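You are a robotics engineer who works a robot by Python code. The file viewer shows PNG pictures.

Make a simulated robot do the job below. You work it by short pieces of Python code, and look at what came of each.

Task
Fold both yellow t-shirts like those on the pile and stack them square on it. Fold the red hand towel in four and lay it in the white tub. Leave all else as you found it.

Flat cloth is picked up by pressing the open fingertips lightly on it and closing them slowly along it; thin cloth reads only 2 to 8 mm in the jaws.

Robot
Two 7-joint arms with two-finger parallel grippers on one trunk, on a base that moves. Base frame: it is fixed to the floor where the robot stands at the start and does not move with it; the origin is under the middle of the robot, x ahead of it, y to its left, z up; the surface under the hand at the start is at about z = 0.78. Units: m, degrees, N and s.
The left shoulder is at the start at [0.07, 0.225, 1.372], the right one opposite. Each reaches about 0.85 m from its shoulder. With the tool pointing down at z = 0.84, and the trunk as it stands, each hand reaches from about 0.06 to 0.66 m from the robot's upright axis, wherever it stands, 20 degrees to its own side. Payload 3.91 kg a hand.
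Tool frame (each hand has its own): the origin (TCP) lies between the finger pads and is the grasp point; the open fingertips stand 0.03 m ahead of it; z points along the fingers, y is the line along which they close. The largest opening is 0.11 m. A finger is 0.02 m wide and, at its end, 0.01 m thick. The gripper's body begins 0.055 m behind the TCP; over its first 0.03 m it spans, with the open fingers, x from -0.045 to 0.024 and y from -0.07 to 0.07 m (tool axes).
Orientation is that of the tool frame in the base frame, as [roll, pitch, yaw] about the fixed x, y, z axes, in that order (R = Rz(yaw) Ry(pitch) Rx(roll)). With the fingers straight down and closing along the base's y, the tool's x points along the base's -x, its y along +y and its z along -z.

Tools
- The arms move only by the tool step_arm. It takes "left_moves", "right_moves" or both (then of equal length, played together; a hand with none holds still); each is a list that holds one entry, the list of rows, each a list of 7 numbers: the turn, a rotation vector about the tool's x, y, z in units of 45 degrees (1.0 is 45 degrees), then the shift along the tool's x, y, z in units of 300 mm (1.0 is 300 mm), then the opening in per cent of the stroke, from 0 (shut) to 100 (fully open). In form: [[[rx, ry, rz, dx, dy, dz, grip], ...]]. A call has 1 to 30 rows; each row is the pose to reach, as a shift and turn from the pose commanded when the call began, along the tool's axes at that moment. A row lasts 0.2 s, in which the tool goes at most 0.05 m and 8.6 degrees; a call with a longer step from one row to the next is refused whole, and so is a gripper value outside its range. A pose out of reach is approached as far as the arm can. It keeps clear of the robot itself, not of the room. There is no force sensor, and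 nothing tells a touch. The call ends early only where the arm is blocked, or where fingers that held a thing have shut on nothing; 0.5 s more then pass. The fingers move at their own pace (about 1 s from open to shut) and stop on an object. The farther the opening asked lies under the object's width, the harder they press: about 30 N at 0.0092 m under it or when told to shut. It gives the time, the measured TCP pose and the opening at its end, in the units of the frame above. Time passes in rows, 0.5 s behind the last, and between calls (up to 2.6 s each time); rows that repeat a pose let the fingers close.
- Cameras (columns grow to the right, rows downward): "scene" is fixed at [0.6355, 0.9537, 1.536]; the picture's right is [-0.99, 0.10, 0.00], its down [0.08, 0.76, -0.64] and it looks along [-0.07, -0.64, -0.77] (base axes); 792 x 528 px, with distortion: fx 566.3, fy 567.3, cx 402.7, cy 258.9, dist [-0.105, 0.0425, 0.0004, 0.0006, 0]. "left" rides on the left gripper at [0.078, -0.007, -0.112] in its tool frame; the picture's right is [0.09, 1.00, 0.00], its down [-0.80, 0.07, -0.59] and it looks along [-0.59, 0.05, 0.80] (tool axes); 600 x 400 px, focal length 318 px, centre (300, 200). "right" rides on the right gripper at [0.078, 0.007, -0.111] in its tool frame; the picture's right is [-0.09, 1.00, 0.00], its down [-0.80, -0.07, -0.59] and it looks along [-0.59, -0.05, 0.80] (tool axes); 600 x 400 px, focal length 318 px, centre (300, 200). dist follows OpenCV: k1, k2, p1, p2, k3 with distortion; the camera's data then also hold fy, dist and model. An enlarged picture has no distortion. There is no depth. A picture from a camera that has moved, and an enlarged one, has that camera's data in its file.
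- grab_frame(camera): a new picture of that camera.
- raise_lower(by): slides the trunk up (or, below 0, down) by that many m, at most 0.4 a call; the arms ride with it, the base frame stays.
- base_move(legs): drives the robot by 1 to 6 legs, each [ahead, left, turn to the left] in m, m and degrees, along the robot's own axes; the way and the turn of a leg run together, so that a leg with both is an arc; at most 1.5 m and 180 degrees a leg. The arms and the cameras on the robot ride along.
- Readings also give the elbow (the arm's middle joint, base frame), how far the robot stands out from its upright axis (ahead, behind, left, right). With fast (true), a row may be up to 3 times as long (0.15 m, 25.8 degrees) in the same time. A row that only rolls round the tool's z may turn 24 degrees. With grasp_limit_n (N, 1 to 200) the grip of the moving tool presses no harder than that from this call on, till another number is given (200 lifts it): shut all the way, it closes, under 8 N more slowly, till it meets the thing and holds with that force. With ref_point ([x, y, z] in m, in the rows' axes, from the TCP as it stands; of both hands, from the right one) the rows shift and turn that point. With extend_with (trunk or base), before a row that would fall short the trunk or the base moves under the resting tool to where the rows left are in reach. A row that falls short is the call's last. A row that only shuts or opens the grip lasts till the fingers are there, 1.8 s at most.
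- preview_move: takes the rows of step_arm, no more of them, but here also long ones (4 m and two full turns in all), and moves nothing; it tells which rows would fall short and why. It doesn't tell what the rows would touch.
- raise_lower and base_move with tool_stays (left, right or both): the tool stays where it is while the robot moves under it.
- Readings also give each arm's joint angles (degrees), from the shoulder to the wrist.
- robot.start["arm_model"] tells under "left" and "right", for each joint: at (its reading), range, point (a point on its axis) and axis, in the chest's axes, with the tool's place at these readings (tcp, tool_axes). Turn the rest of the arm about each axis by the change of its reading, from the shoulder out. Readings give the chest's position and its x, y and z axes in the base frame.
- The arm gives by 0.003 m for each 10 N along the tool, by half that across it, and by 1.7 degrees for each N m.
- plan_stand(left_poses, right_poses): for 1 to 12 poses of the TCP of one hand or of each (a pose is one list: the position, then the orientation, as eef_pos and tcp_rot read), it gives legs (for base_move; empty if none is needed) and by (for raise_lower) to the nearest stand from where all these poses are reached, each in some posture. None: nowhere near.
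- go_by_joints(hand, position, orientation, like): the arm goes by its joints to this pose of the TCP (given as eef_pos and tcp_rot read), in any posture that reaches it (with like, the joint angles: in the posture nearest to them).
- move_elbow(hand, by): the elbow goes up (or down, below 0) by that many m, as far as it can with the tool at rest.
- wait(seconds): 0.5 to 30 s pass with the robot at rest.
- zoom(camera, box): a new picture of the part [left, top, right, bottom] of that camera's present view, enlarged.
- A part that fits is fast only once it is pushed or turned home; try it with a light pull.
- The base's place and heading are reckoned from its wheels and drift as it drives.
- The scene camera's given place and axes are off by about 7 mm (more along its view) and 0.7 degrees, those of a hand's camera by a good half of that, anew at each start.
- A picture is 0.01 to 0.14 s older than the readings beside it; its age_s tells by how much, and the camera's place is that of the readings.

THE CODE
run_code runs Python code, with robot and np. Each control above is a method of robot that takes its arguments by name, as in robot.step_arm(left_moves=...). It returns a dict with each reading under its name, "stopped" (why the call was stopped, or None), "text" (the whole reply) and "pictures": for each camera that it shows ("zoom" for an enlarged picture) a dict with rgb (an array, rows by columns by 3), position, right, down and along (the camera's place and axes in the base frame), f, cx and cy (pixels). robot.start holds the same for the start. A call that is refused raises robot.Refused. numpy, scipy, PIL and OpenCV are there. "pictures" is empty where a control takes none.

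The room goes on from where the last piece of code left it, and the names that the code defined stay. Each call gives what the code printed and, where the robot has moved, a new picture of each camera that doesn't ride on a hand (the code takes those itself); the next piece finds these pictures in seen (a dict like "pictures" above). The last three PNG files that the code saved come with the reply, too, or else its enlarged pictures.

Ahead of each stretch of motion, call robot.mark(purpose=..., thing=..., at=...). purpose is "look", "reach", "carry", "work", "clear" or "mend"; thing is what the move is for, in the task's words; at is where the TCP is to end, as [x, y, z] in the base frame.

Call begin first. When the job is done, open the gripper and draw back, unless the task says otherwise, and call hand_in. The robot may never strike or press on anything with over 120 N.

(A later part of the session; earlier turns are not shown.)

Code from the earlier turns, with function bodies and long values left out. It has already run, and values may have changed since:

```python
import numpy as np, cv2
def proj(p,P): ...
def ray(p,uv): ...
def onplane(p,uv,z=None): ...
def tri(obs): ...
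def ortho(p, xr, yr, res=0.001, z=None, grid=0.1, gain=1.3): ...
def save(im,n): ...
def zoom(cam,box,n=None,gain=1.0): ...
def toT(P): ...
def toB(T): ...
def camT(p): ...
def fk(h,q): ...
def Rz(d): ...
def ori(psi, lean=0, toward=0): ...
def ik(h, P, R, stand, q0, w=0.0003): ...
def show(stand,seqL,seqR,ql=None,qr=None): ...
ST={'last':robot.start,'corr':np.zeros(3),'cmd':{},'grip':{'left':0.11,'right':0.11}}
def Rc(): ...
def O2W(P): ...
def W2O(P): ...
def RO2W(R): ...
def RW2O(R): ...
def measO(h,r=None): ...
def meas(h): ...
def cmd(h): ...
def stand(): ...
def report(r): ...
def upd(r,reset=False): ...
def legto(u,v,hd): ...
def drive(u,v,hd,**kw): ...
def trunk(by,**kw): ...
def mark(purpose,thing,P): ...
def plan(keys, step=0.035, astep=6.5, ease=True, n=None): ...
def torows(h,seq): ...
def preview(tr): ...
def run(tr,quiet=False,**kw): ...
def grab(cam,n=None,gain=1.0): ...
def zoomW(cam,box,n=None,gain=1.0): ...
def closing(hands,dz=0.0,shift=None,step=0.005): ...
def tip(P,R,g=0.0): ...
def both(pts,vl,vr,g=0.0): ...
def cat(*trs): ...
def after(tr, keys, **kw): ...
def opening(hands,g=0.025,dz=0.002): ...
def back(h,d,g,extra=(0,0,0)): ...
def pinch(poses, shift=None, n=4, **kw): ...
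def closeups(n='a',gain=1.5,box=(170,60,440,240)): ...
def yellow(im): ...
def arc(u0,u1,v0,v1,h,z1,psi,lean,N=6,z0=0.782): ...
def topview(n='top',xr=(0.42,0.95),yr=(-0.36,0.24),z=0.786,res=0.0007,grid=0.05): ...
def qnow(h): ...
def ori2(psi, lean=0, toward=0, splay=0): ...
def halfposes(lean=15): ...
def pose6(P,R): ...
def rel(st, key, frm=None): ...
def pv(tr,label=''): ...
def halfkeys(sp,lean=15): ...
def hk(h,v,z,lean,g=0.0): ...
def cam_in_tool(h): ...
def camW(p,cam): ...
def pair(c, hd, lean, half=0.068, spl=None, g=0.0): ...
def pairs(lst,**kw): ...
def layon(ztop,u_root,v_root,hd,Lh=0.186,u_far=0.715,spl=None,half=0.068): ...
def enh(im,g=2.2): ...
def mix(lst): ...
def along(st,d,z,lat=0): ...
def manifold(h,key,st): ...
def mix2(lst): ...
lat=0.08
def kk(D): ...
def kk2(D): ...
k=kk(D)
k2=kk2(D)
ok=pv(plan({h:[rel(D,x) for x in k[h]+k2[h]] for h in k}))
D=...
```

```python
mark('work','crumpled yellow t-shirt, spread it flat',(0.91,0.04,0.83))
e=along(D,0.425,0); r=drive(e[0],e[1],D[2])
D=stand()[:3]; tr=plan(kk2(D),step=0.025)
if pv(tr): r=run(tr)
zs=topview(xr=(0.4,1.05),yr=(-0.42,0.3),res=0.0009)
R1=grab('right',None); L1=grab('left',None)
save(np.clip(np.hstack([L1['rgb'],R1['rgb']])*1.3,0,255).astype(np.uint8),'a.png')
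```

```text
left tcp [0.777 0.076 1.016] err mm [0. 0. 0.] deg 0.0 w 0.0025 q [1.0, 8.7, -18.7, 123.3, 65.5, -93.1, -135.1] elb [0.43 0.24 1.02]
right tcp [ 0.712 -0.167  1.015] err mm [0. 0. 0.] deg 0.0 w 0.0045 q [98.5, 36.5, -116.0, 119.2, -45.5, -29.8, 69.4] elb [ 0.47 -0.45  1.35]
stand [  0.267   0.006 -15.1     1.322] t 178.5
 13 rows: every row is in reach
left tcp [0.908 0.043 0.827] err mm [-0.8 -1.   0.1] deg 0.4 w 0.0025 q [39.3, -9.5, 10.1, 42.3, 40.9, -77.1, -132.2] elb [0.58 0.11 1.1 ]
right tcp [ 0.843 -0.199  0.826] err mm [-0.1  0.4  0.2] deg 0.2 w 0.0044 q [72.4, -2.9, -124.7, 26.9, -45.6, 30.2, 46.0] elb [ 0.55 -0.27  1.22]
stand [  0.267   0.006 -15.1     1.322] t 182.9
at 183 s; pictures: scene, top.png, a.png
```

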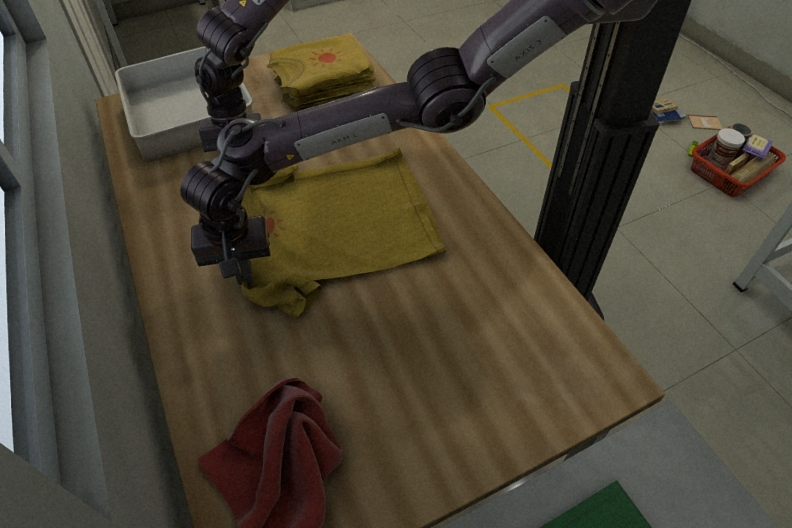

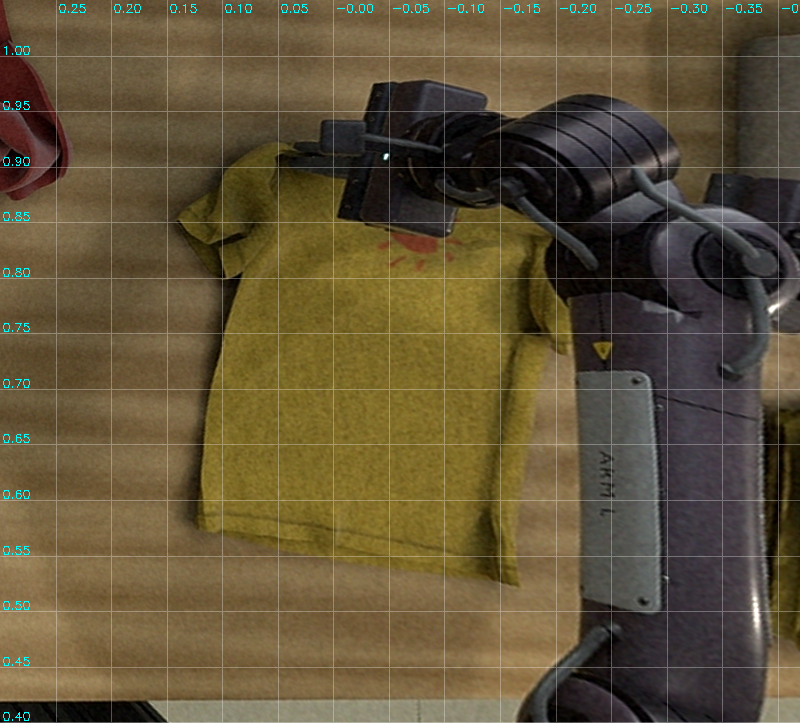

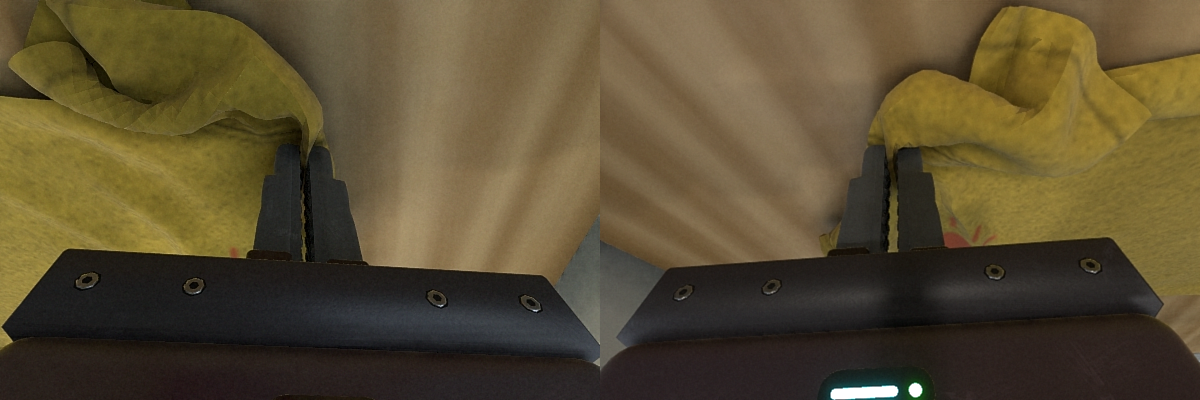

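```python
E=(0.28,-0.12,35); a_=Rz(-11)@np.array([1.,0,0])
hov={'left':tip((0.573,0.043,0.85),ori2(-11,0,0,7),0.045),'right':tip((0.92,-0.002,0.85),ori2(169,0,0,0),0.045)}
tr=opening(['left','right'],0.026,0.001)
keys={h:[back(h,0.035,0.032,a_*0.012),back(h,0.085,0.04,-a_*0.01),rel(E,hov[h])] for h in hov}
print({h:keys[h][-1][0] for h in keys})
tr=after(tr,keys,astep=7.5)
full=after(tr,{h:[rel(E,x) for x in v] for h,v in mix2([((0.745,0.02,0.783),79,0,0.177,7,0),((0.75,0.05,0.92),72,12,0.19,5,0),((0.76,0.14,1.06),52,32,0.197,3,0),(along(E,0.6,1.125),35,40,0.198,0,0)]).items()})
pv(full)
ok=pv(tr)
```

```text
{'left': array([ 0.578, -0.111,  0.88 ]), 'right': array([ 0.768, -0.409,  0.88 ])}
 41 rows: left hand would fall short: row 20, 21, 22, 23, 24, 25, 26, 27, 28, 29, 30 (row 20: the arm would meet the robot's body; short by 0.018 m and 1.0 degrees; another posture of the arm reaches the last pose; with extend_with the robot looks for a place from which the rows are in reach)
 20 rows: every row is in reach
at 183 s; pictures: scene
```

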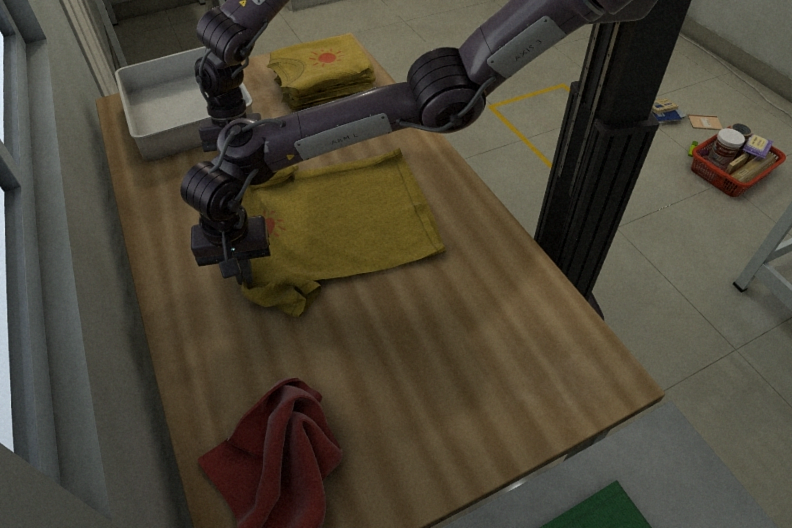

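```python
E=(0.28,-0.14,37)
hov={'left':tip((0.573,0.043,0.86),ori2(-11,0,0,10),0.045),'right':tip((0.915,-0.002,0.89),ori2(169,0,0,0),0.045)}
tr=opening(['left','right'],0.026,0.001)
keys={h:[back(h,0.035,0.032,a_*0.012),back(h,0.095,0.04,-a_*0.02),rel(E,hov[h])] for h in hov}
tr=after(tr,keys,astep=7.5)
if pv(tr):
    mark('reach','second yellow t-shirt, fold line',(0.915,0,0.92))
    r=run(tr,quiet=True); r=drive(*E)
    zs=topview(xr=(0.45,1.05),yr=(-0.35,0.25),res=0.0007)
    R1=grab('right',None); L1=grab('left',None)
    save(np.clip(np.hstack([L1['rgb'],R1['rgb']])*1.3,0,255).astype(np.uint8),'a.png')
    save(np.hstack([ortho(L1,(0.48,0.76),(-0.14,0.18),0.0005,z=0.785,grid=0.02),ortho(R1,(0.74,1.02),(-0.16,0.18),0.0005,z=0.787,grid=0.02)]),'c.png')
```

```text
20 rows: every row is in reach
left tcp [0.563 0.05  0.89 ] err mm [0. 0. 0.] deg 0.0 w 0.0461 q [5.1, 6.0, -60.3, 104.7, 66.8, -95.5, -53.1] elb [0.21 0.11 1.02]
right tcp [0.911 0.013 0.921] err mm [0. 0. 0.] deg 0.0 w 0.0461 q [91.9, 28.6, -125.8, 62.2, -58.7, 16.8, -4.1] elb [ 0.77 -0.21  1.32]
stand [ 0.281 -0.144 38.6    1.322] t 192.2
at 192 s; pictures: scene, top.png, a.png, c.png
```

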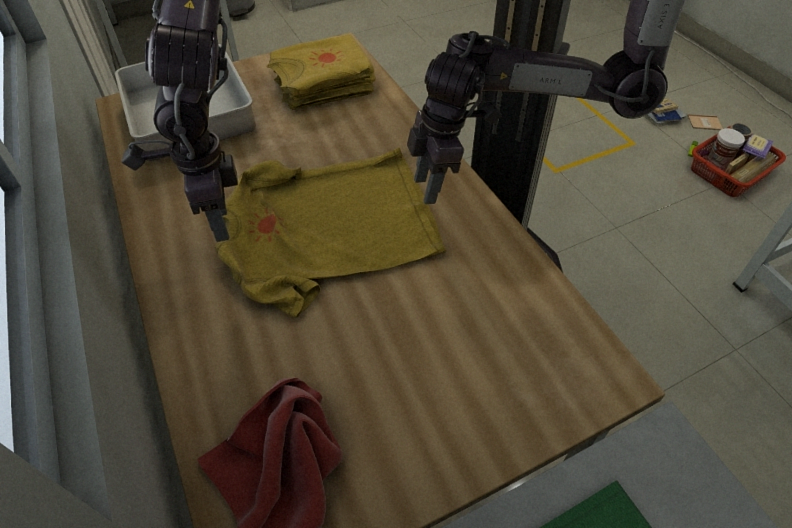

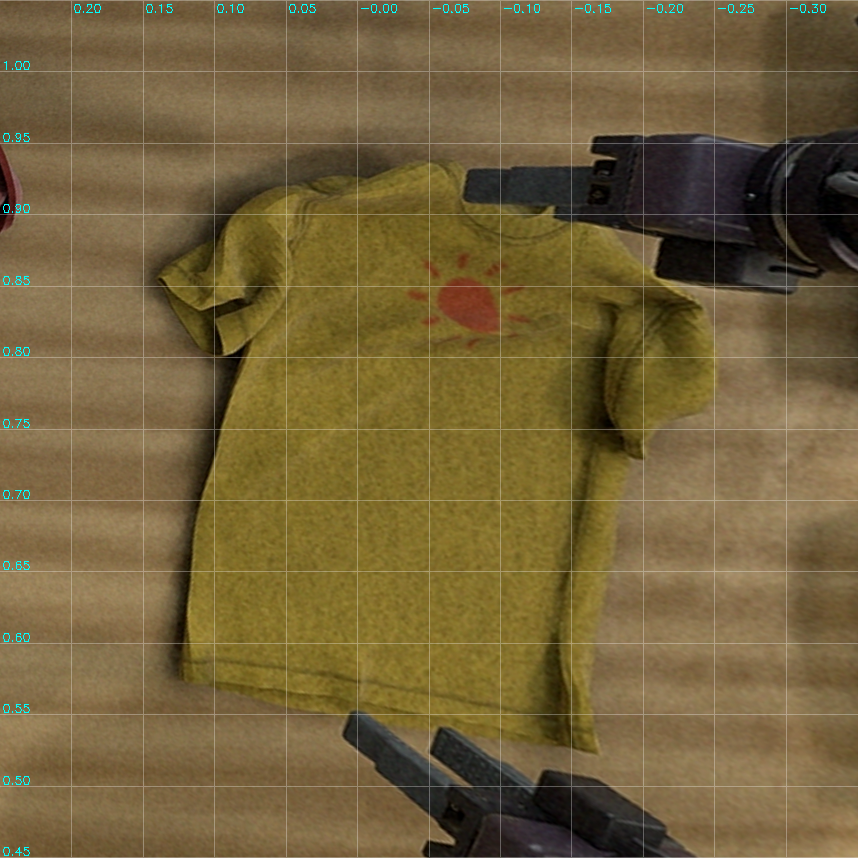

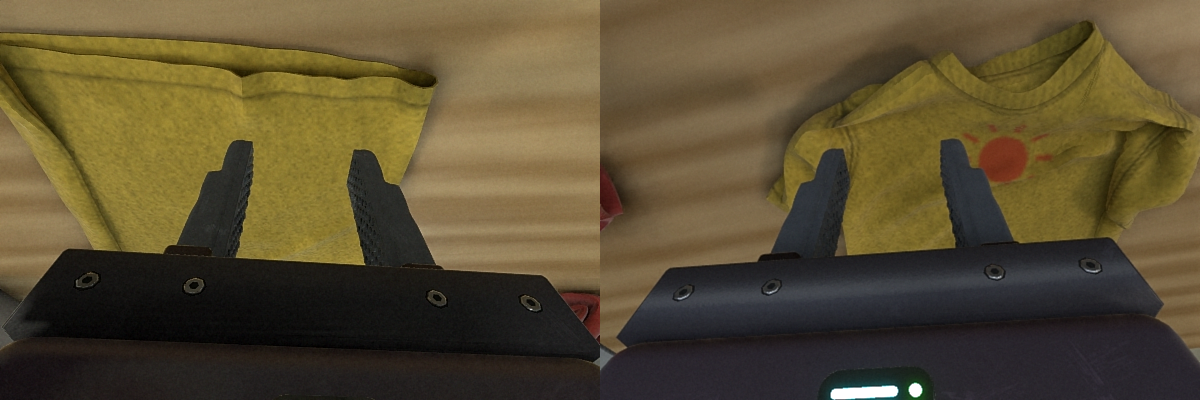

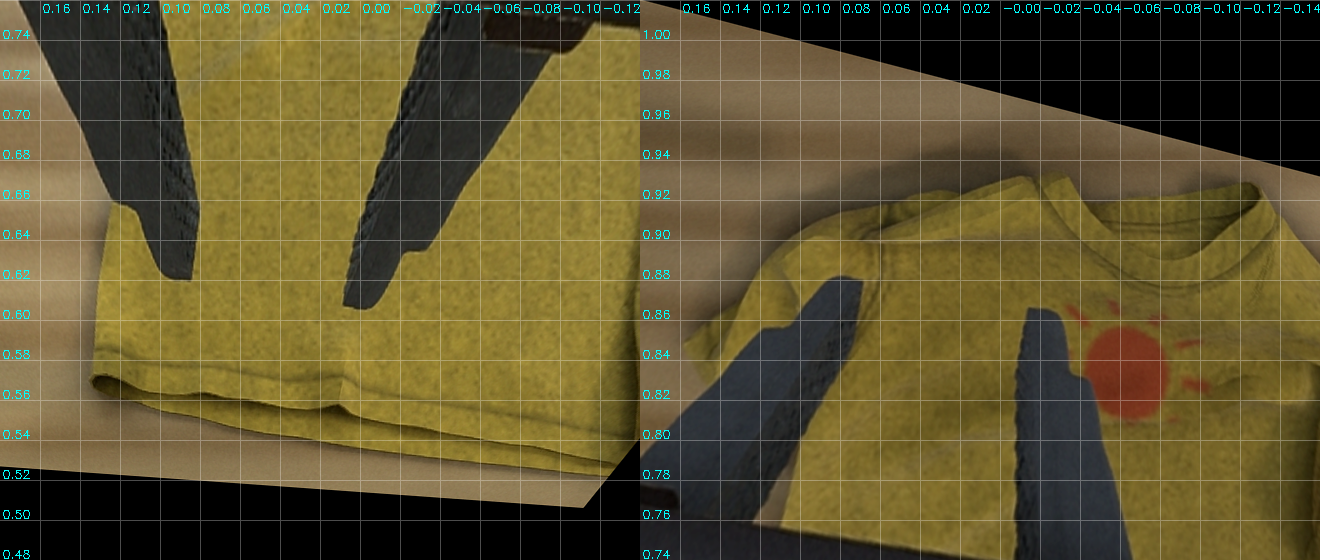

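```python
a=zoomW('right',[170,10,410,170]); b=zoomW('left',[220,30,460,190])
save(np.clip(np.hstack([a['rgb'],b['rgb']])*1.5,0,255).astype(np.uint8),'a.png')
z1=zoomW('scene',[200,215,350,325],'b',1.8); z2=zoomW('scene',[300,135,470,290],'c',1.8)
```

```text
at 192 s; pictures: a.png, b.png, c.png
```

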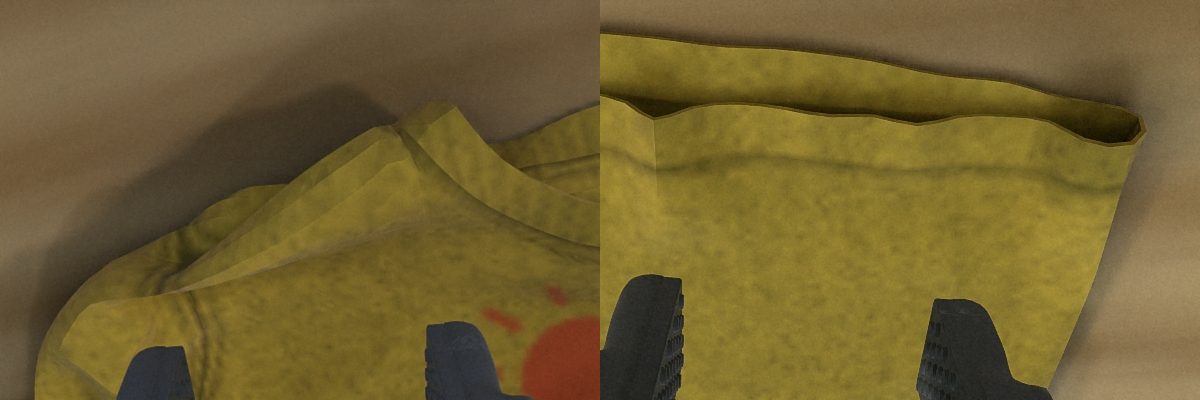

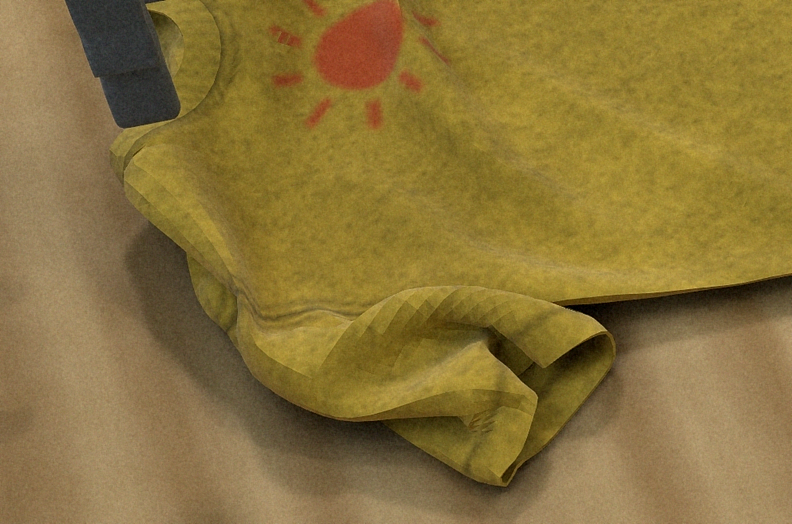

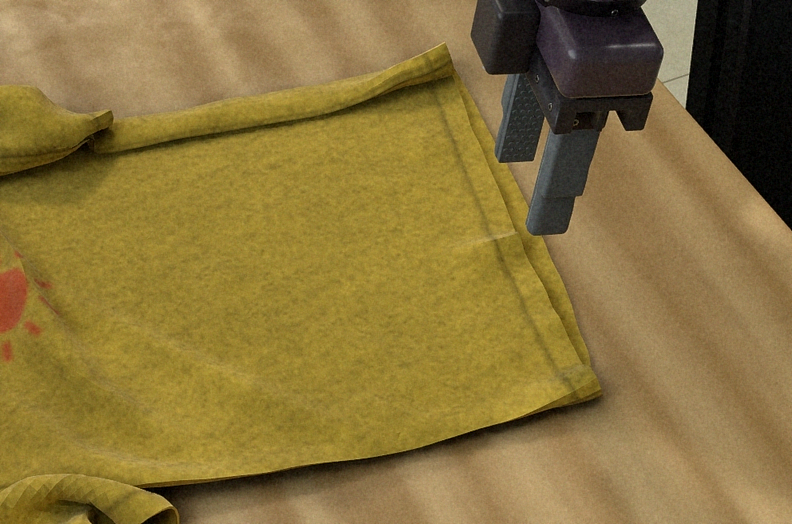

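```python
Pl=np.array([0.574,0.069]); Pr=np.array([0.898,0.015])
RLp=ori2(-9.5,0,0,6); RRp=ori2(170.5,0,0,0)
trp=pinch({'left':((*Pl,0.7812),RLp,0.045),'right':((*Pr,0.781),RRp,0.045)},n=6)
pv(trp,'pinch')
E=stand()[:3]
def liftkeys(): return mix2([((0.745,0.06,0.90),78,10,0.17,5,0),((0.76,0.14,1.05),58,32,0.175,3,0),(along(E,0.6,1.125),E[2],40,0.178,0,0)])
pv(after(trp,liftkeys()),'lift')
for s_ in manifold('left',tip((*Pl,0.83),RLp),stand()): print(s_)
```

```text
pinch 18 rows: every row is in reach
lift 36 rows: left hand would fall short: row 18, 19, 20, 21, 22, 23, 24, 25, 26, 27, 28, 29, 30 (row 18: the arm would meet the robot's body; short by 0.005 m and 0.0 degrees; another posture of the arm reaches the last pose; with extend_with the robot looks for a place from which the rows are in reach)
(np.float64(1.02), [-5.0, 0.0, -33.0, 101.0, -16.0, -92.0, 1.0])
(np.float64(1.02), [-4.0, 2.0, -39.0, 102.0, 5.0, -92.0, -14.0])
(np.float64(1.02), [-3.0, -3.0, -27.0, 98.0, -47.0, -92.0, 25.0])
(np.float64(1.02), [-3.0, 2.0, -41.0, 101.0, 16.0, -92.0, -23.0])
(np.float64(1.02), [-1.0, -6.0, -23.0, 95.0, -66.0, -93.0, 40.0])
(np.float64(1.02), [0.0, 2.0, -48.0, 99.0, 43.0, -92.0, -43.0])
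(np.float64(1.02), [4.0, 0.0, -52.0, 95.0, 65.0, -93.0, -61.0])
(np.float64(1.12), [46.0, 17.0, -77.0, 92.0, -81.0, -44.0, 106.0])
(np.float64(1.18), [62.0, 17.0, -97.0, 94.0, -70.0, -31.0, 115.0])
(np.float64(1.27), [82.0, 9.0, -121.0, 97.0, -54.0, -15.0, 128.0])
(np.float64(1.36), [100.0, -9.0, -144.0, 100.0, -30.0, -3.0, 147.0])
at 192 s; pictures: scene
```

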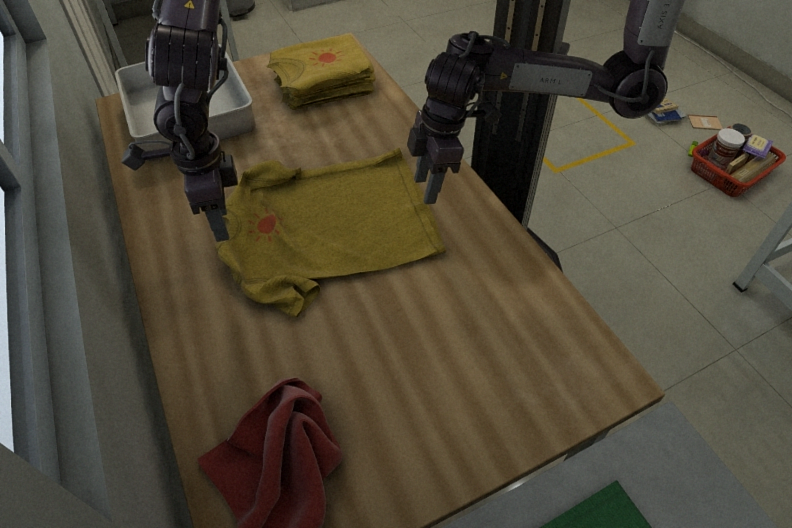

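```python
cands={
'a':[((0.745,0.11,0.86),72,22,0.168,5,0),((0.76,0.17,1.0),55,38,0.175,3,0),(along(E,0.6,1.125),E[2],42,0.178,0,0)],
'b':[((0.75,0.14,0.84),65,20,0.168,5,0),((0.76,0.2,0.98),48,38,0.175,0,0),(along(E,0.6,1.125),E[2],42,0.178,0,0)],
'c':[((0.76,0.08,0.88),72,20,0.168,12,0),((0.78,0.15,1.02),55,38,0.175,8,0),(along(E,0.6,1.125),E[2],42,0.178,0,0)],
}
for n_,c in cands.items(): pv(after(trp,mix2(c)),n_)
```

```text
a 35 rows: every row is in reach
b 36 rows: every row is in reach
c 35 rows: every row is in reach
at 192 s; pictures: scene
```

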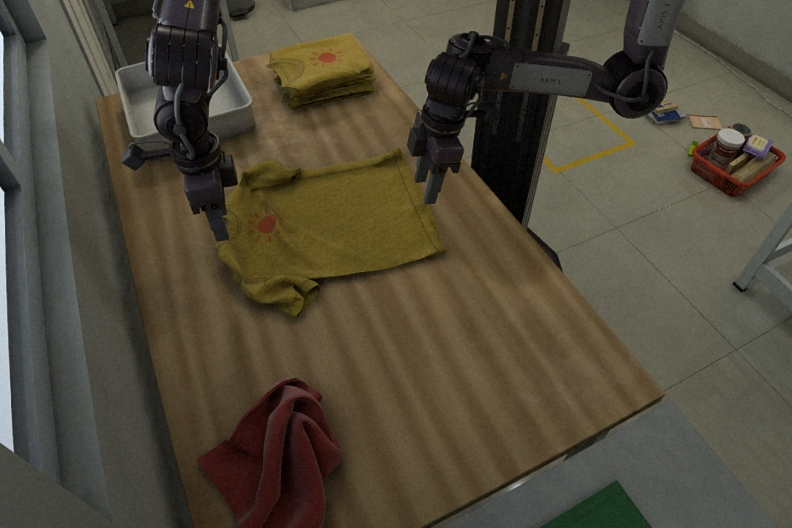

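```python
Pr=np.array([0.901,0.014])
t1=plan({'left':[tip((*Pl,0.80),RLp,0.045)],'right':[tip((0.884,0.017,0.803),RRp,0.045)]},n=4,ease=False)
old=(dict(ST['cmd']),dict(ST['grip']))
for h in t1: ST['cmd'][h]=(W2O(t1[h][-1][0]),RW2O(t1[h][-1][1])); ST['grip'][h]=0.045
t2=pinch({'left':((*Pl,0.7812),RLp,0.045),'right':((*Pr,0.781),RRp,0.045)},n=3)
ST['cmd'],ST['grip']=old
tr=cat(t1,t2)
if pv(tr):
    mark('reach','second yellow t-shirt, fold line',(*Pr,0.811))
    r=run(tr); closeups(); zoomW('scene',[200,150,470,330],'b',1.8)
```

```text
19 rows: every row is in reach
left tcp [0.571 0.069 0.813] err mm [ 0.5 -0.3  2. ] deg 0.2 w 0.0046 q [-4.7, -6.6, -42.6, 90.2, 55.5, -80.8, -61.6] elb [0.22 0.03 1.02]
right tcp [0.902 0.014 0.813] err mm [0.8 0.3 1.3] deg 0.1 w 0.0045 q [76.8, 20.3, -126.8, 45.5, -49.9, 17.3, -6.0] elb [ 0.75 -0.17  1.25]
stand [ 0.281 -0.144 38.6    1.322] t 208.4
at 208 s; pictures: scene, a.png, b.png
```

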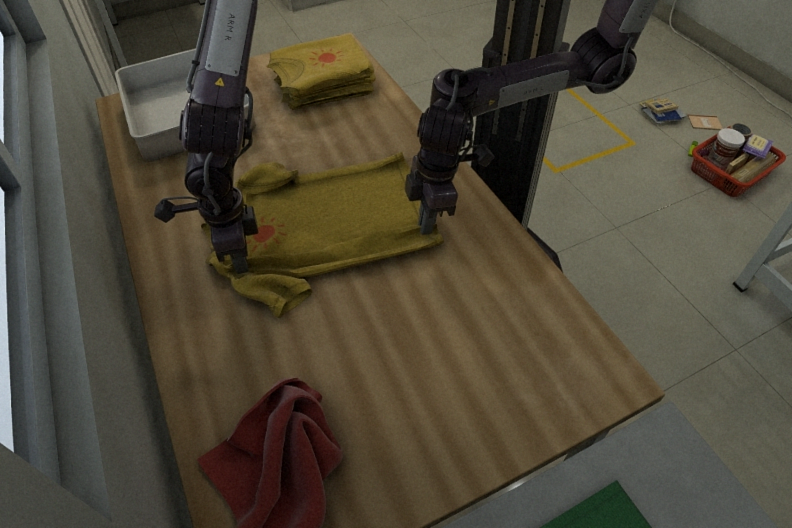

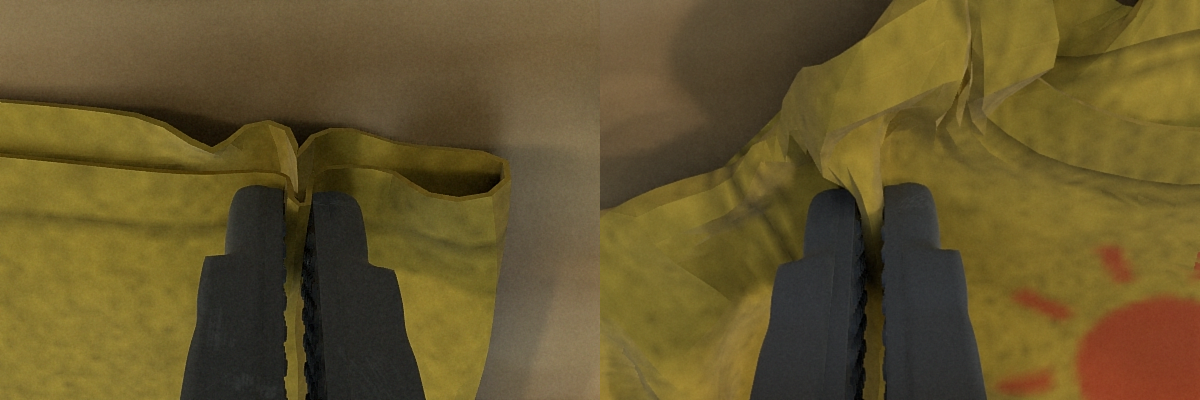

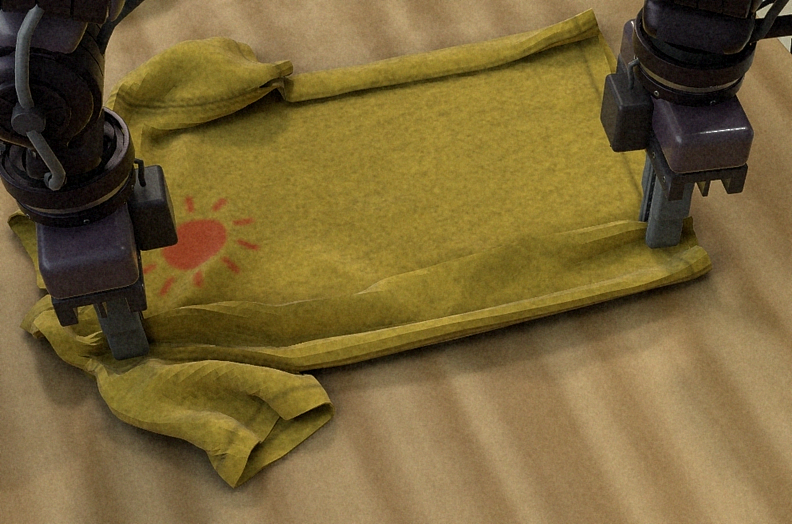

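```python
k=mix2([((0.76,0.08,0.88),72,20,0.168,12,0),((0.78,0.15,1.02),55,38,0.172,8,0),(along(E,0.6,1.135),E[2],42,0.174,0,0)])
tr=plan(k,step=0.035)
if pv(tr):
    mark('work','second yellow t-shirt',k['left'][-1][0])
    r=run(tr)
    R1=grab('right',None); L1=grab('left',None)
    save(np.clip(np.hstack([L1['rgb'],R1['rgb']])*1.4,0,255).astype(np.uint8),'a.png')
    zs=zoomW('scene',[100,40,580,380],'b',1.6)
```

```text
17 rows: every row is in reach
left tcp [0.625 0.353 1.158] err mm [-0.9 -0.6  0.3] deg 0.1 w 0.0044 q [28.2, 15.0, -27.1, 115.0, 48.5, -98.5, -108.1] elb [0.27 0.23 1.07]
right tcp [0.843 0.082 1.157] err mm [-0.2 -0.6 -0.1] deg 0.1 w 0.0044 q [103.0, 48.7, -96.5, 112.1, -69.5, -28.2, 59.2] elb [ 0.77 -0.31  1.37]
stand [ 0.281 -0.144 38.6    1.322] t 213.0
at 214 s; pictures: scene, a.png, b.png
```

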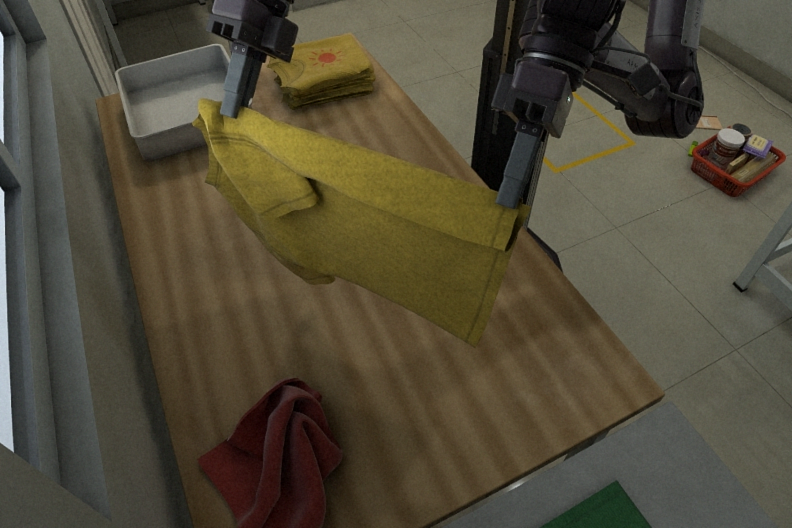

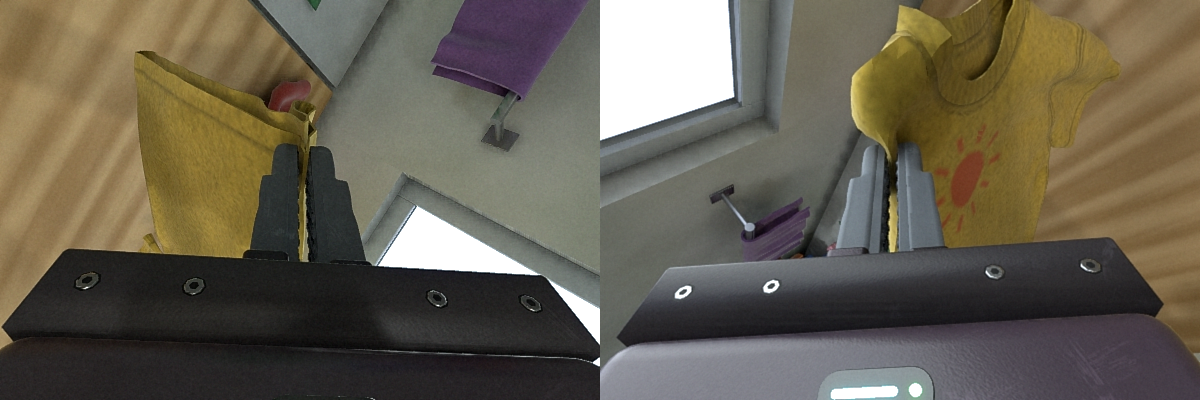

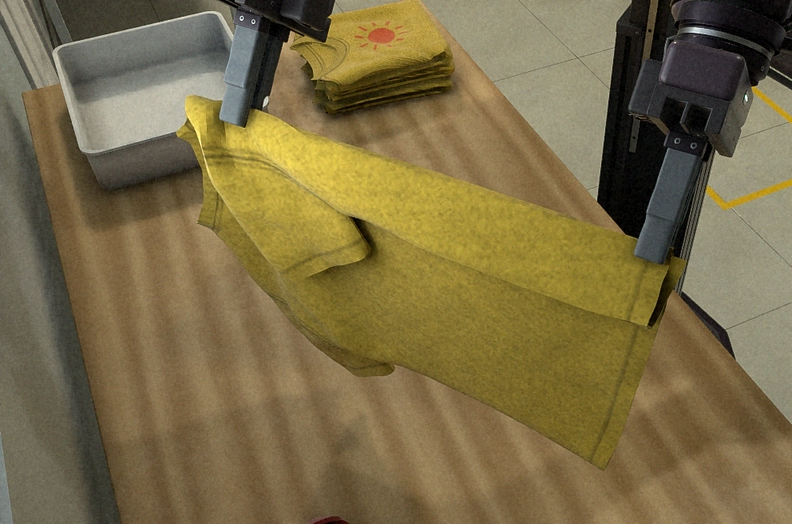

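```python
F=(0.255,-0.032,0); hf=0.177
lay=mix2([((0.94,-0.032,1.125),0,45,hf,0,0),((0.90,-0.032,1.09),0,42,hf,0,0),((0.73,-0.032,0.95),0,38,hf,0,0),((0.60,-0.032,0.825),0,33,hf,0,0),((0.555,-0.032,0.793),0,30,hf,0,0)])
ok=pv(plan({h:[rel(F,x) for x in lay[h]] for h in lay},step=0.027))
if ok:
    mark('work','second yellow t-shirt',lay['left'][-1][0])
    r=drive(*F)
    tr=plan(lay,step=0.027)
    if pv(tr): r=run(tr)
    zs=topview(xr=(0.45,1.0),yr=(-0.35,0.25),res=0.0007)
    R1=grab('right',None); L1=grab('left',None)
    save(np.clip(np.hstack([L1['rgb'],R1['rgb']])*1.3,0,255).astype(np.uint8),'a.png')
```

```text
28 rows: every row is in reach
left tcp [0.838 0.129 1.157] err mm [0. 0. 0.] deg 0.0 w 0.0043 q [28.2, 14.9, -27.1, 114.8, 48.5, -98.4, -108.1] elb [0.49 0.26 1.07]
right tcp [ 0.829 -0.219  1.157] err mm [0. 0. 0.] deg 0.0 w 0.0044 q [102.9, 48.6, -96.5, 112.0, -69.5, -28.2, 59.2] elb [ 0.52 -0.47  1.37]
stand [ 0.255 -0.028 -1.5    1.322] t 216.1
 28 rows: every row is in reach
left tcp [0.539 0.145 0.82 ] err mm [-0.9 -0.1  0.5] deg 0.3 w 0.0043 q [-50.8, -4.8, -8.9, 121.6, 13.2, -39.9, -100.5] elb [0.11 0.17 1.12]
right tcp [ 0.539 -0.209  0.819] err mm [-0.9  0.3  0.2] deg 0.4 w 0.0044 q [49.9, 54.9, -127.9, 120.3, 25.9, -60.6, -3.6] elb [ 0.44 -0.49  1.19]
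stand [ 0.254 -0.028 -1.5    1.322] t 222.9
at 224 s; pictures: scene, top.png, a.png
```

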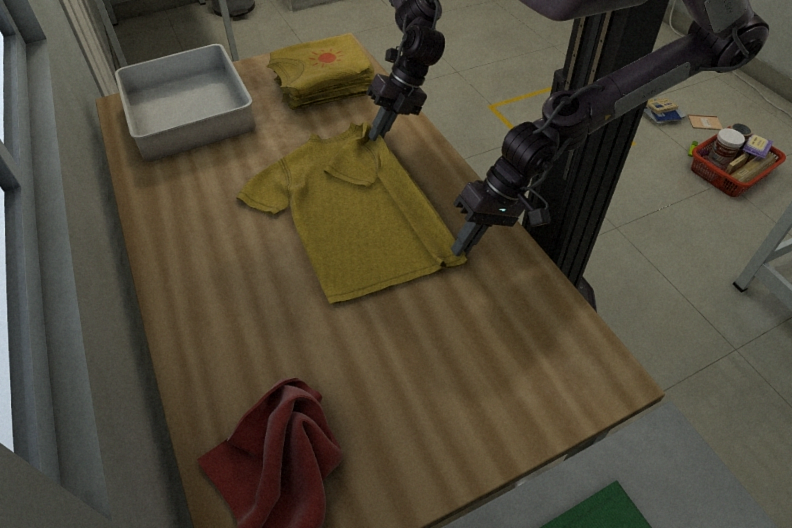

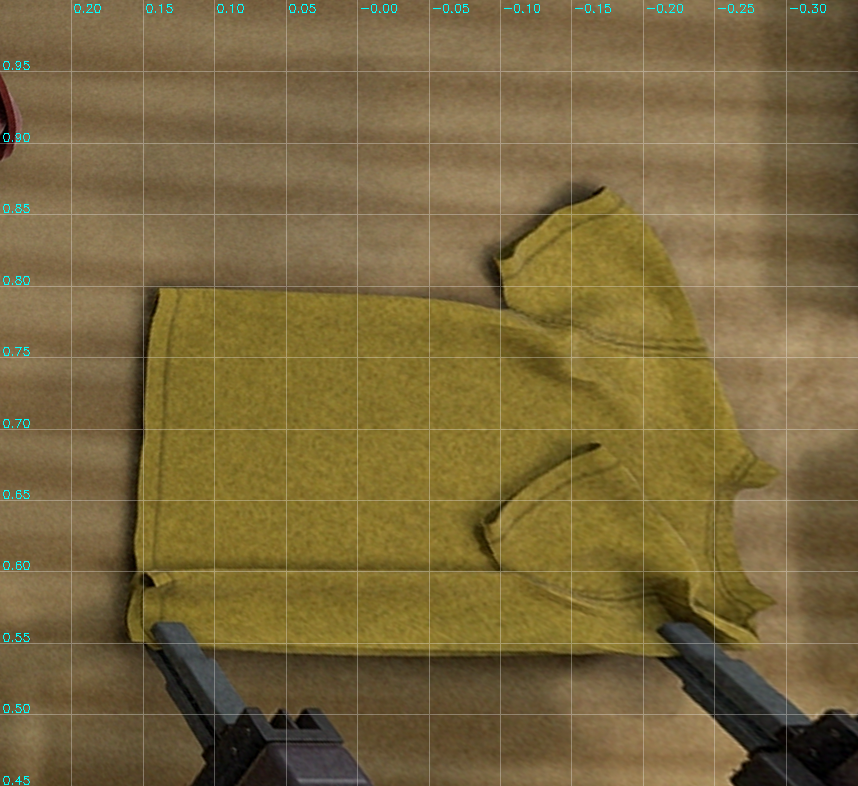

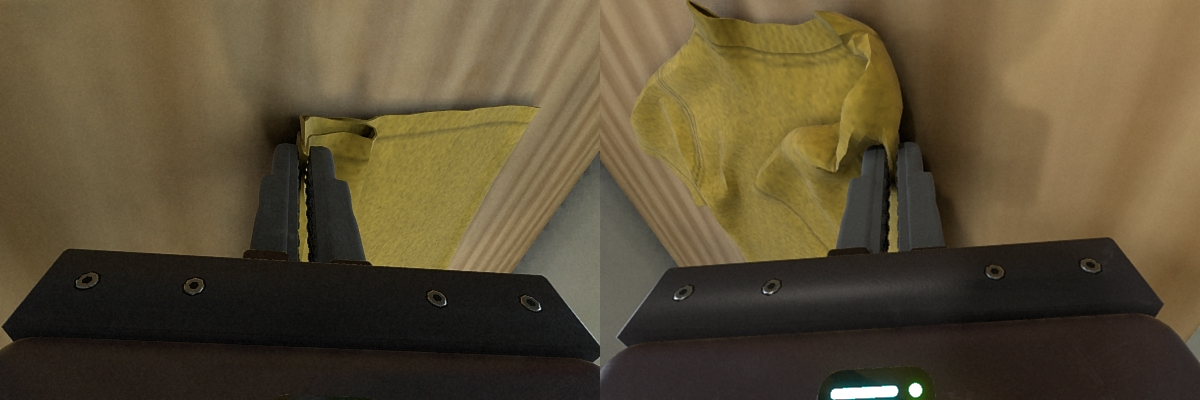

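```python
tr=opening(['left','right'],0.026,0.003)
kl=[back('left',0.04,0.03,(-0.006,0,0)),tip((0.66,0.138,0.86),ori(-90,10),0.034),tip((0.786,0.13,0.825),ori(-90),0.034)]
kr=[back('right',0.045,0.03,(-0.008,0,0)),tip((0.70,-0.19,0.875),ori(90,10),0.034),tip((0.852,-0.168,0.83),ori(90),0.034)]
tr=after(tr,{'left':kl,'right':kr})
if pv(tr):
    mark('reach','second yellow t-shirt, far sleeve and hem corner',kr[-1][0])
    r=run(tr)
    L1=grab('left'); R1=grab('right')
    save(np.clip(np.hstack([L1['rgb'],R1['rgb']])*1.3,0,255).astype(np.uint8),'a.png')
    save(np.hstack([ortho(L1,(0.68,0.92),(0.02,0.22),0.0004,z=0.785,grid=0.02),ortho(R1,(0.68,0.92),(-0.29,-0.07),0.0004,z=0.787,grid=0.02)]),'c.png')
    zs=topview(xr=(0.45,1.0),yr=(-0.35,0.25),res=0.0007)
```

```text
18 rows: every row is in reach
left tcp [0.786 0.13  0.856] err mm [-0.1  0.1  0.5] deg 0.2 w 0.0333 q [18.7, -1.8, -15.9, 74.8, 48.2, -94.6, -121.0] elb [0.44 0.18 1.05]
right tcp [ 0.852 -0.168  0.86 ] err mm [-0.1 -0.2  0.3] deg 0.2 w 0.0334 q [69.3, 6.2, -88.3, 31.3, -71.8, -10.3, 21.4] elb [ 0.6  -0.27  1.22]
stand [ 0.254 -0.028 -1.5    1.323] t 228.6
at 229 s; pictures: scene, a.png, c.png, top.png
```

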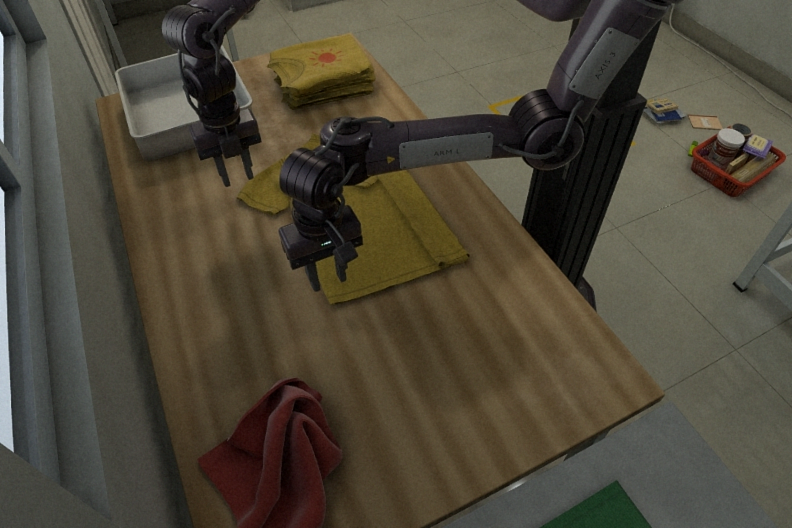

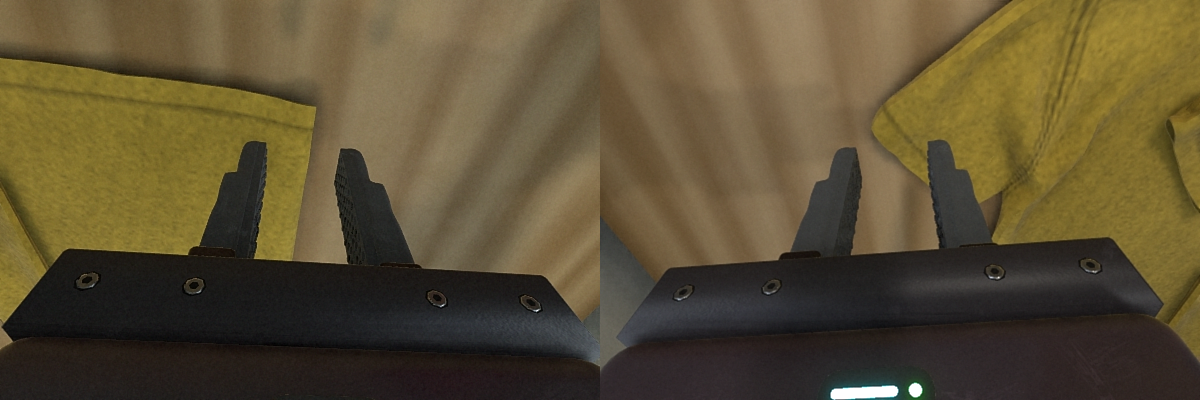

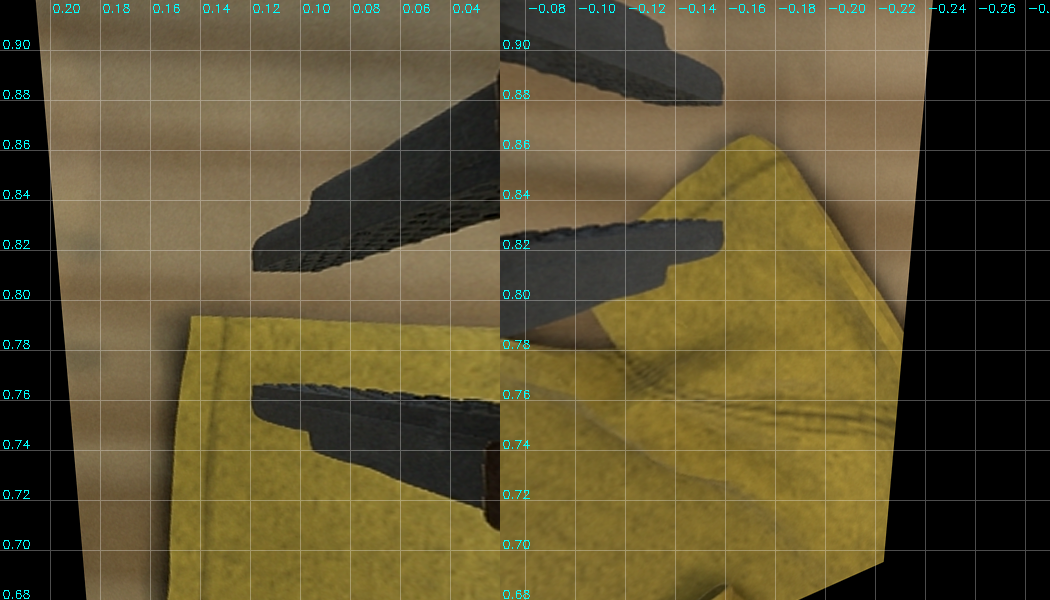

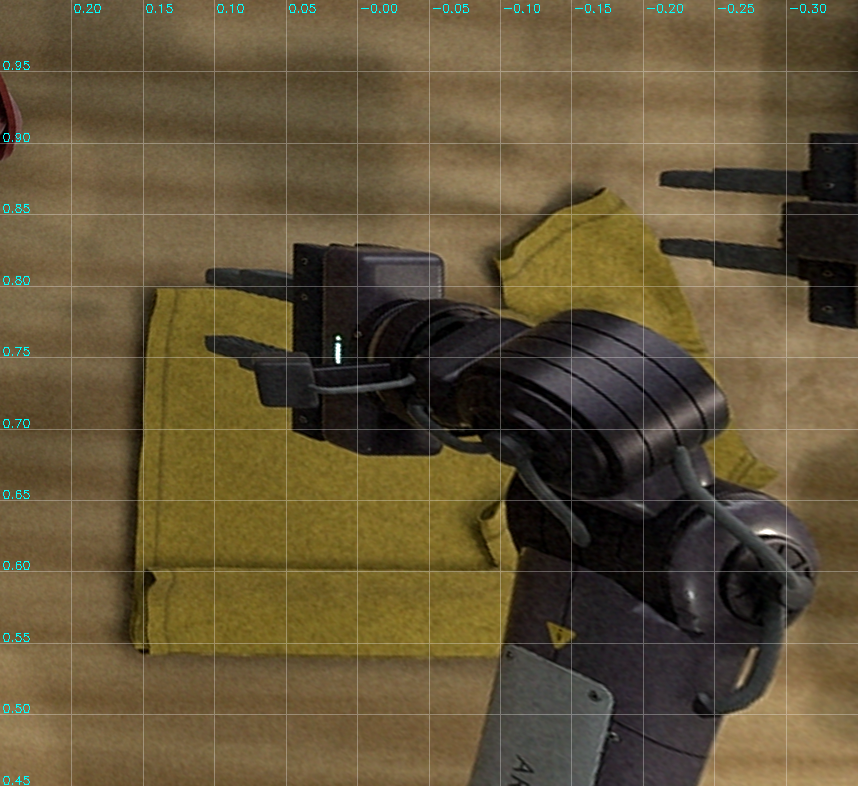

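```python
tr=pinch({'left':((0.780,0.129,0.7805),ori(-90,-2),0.032),'right':((0.8525,-0.171,0.7805),ori(90,-2),0.032)},shift={'left':(-0.012,0,0),'right':(-0.004,0,0)})
if pv(tr):
    r=run(tr); closeups(); zs=topview(xr=(0.45,1.0),yr=(-0.35,0.25),res=0.0007)
kl=arc(0.768,0.643,0.129,0.133,0.048,0.797,-90,32); kr=arc(0.8485,0.563,-0.171,-0.168,0.10,0.808,90,32)
tr=plan({'left':kl,'right':kr},step=0.025); pv(tr)
```

```text
13 rows: every row is in reach
left tcp [0.769 0.129 0.812] err mm [0.3 0.  1.7] deg 0.5 w 0.004 q [16.2, -5.1, -11.8, 70.5, 45.3, -88.2, -121.1] elb [0.43 0.16 1.04]
right tcp [ 0.851 -0.171  0.812] err mm [1.4 0.5 1.3] deg 0.2 w 0.0027 q [70.4, -6.2, -135.1, 19.1, -54.4, 31.1, 40.9] elb [ 0.59 -0.22  1.21]
stand [ 0.255 -0.028 -1.5    1.322] t 236.9
 20 rows: every row is in reach
at 237 s; pictures: scene, a.png, top.png
```

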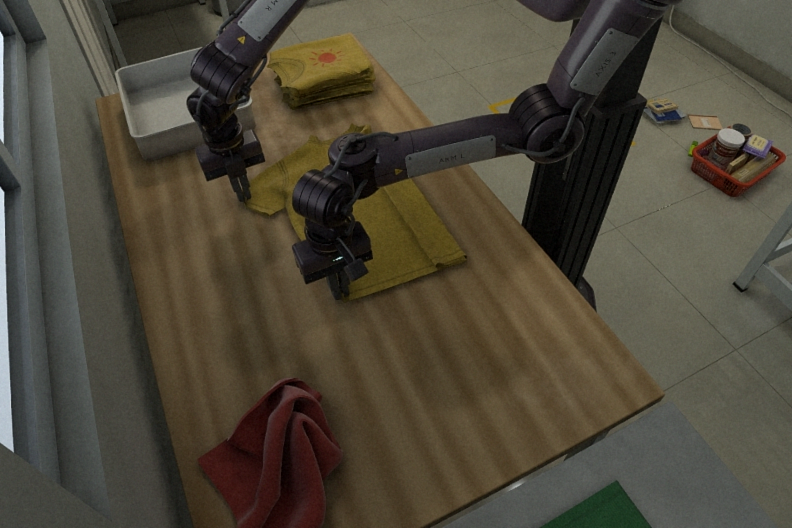

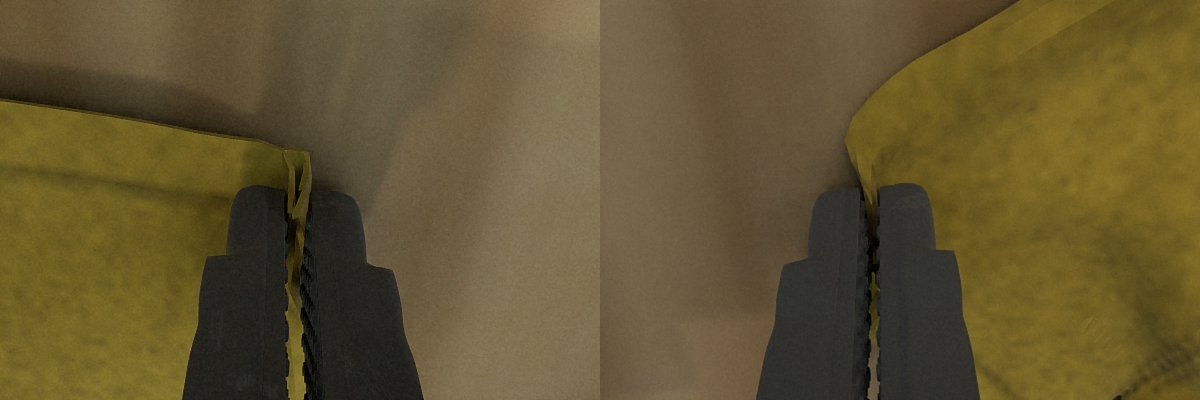

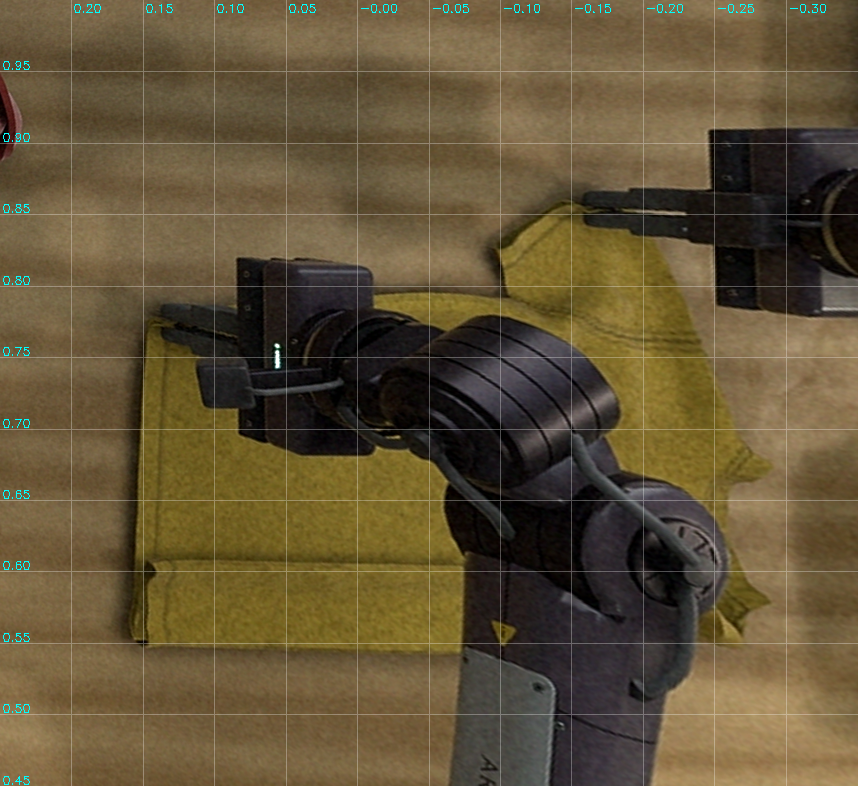

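```python
kl=arc(0.768,0.647,0.129,0.134,0.046,0.797,-90,32); kr=arc(0.8485,0.567,-0.171,-0.168,0.10,0.808,90,32)
tr=plan({'left':kl,'right':kr},step=0.025)
if pv(tr):
    mark('work','second yellow t-shirt',kr[-1][0])
    r=run(tr); zs=topview(xr=(0.45,0.9),yr=(-0.35,0.25),res=0.0006)
    L1=grab('left'); R1=grab('right')
    save(np.clip(np.hstack([L1['rgb'],R1['rgb']])*1.3,0,255).astype(np.uint8),'a.png')
```

```text
20 rows: every row is in reach
left tcp [0.631 0.135 0.823] err mm [-0.5  0.6  0.7] deg 0.3 w 0.0027 q [-33.0, -1.2, -12.2, 113.8, 18.6, -48.1, -98.5] elb [0.18 0.19 1.06]
right tcp [ 0.551 -0.168  0.834] err mm [0.1 0.2 0.2] deg 0.2 w 0.0026 q [77.7, 25.5, -145.1, 120.6, -24.1, -68.0, 69.8] elb [ 0.58 -0.38  1.25]
stand [ 0.254 -0.028 -1.5    1.322] t 242.7
at 243 s; pictures: scene, top.png, a.png
```

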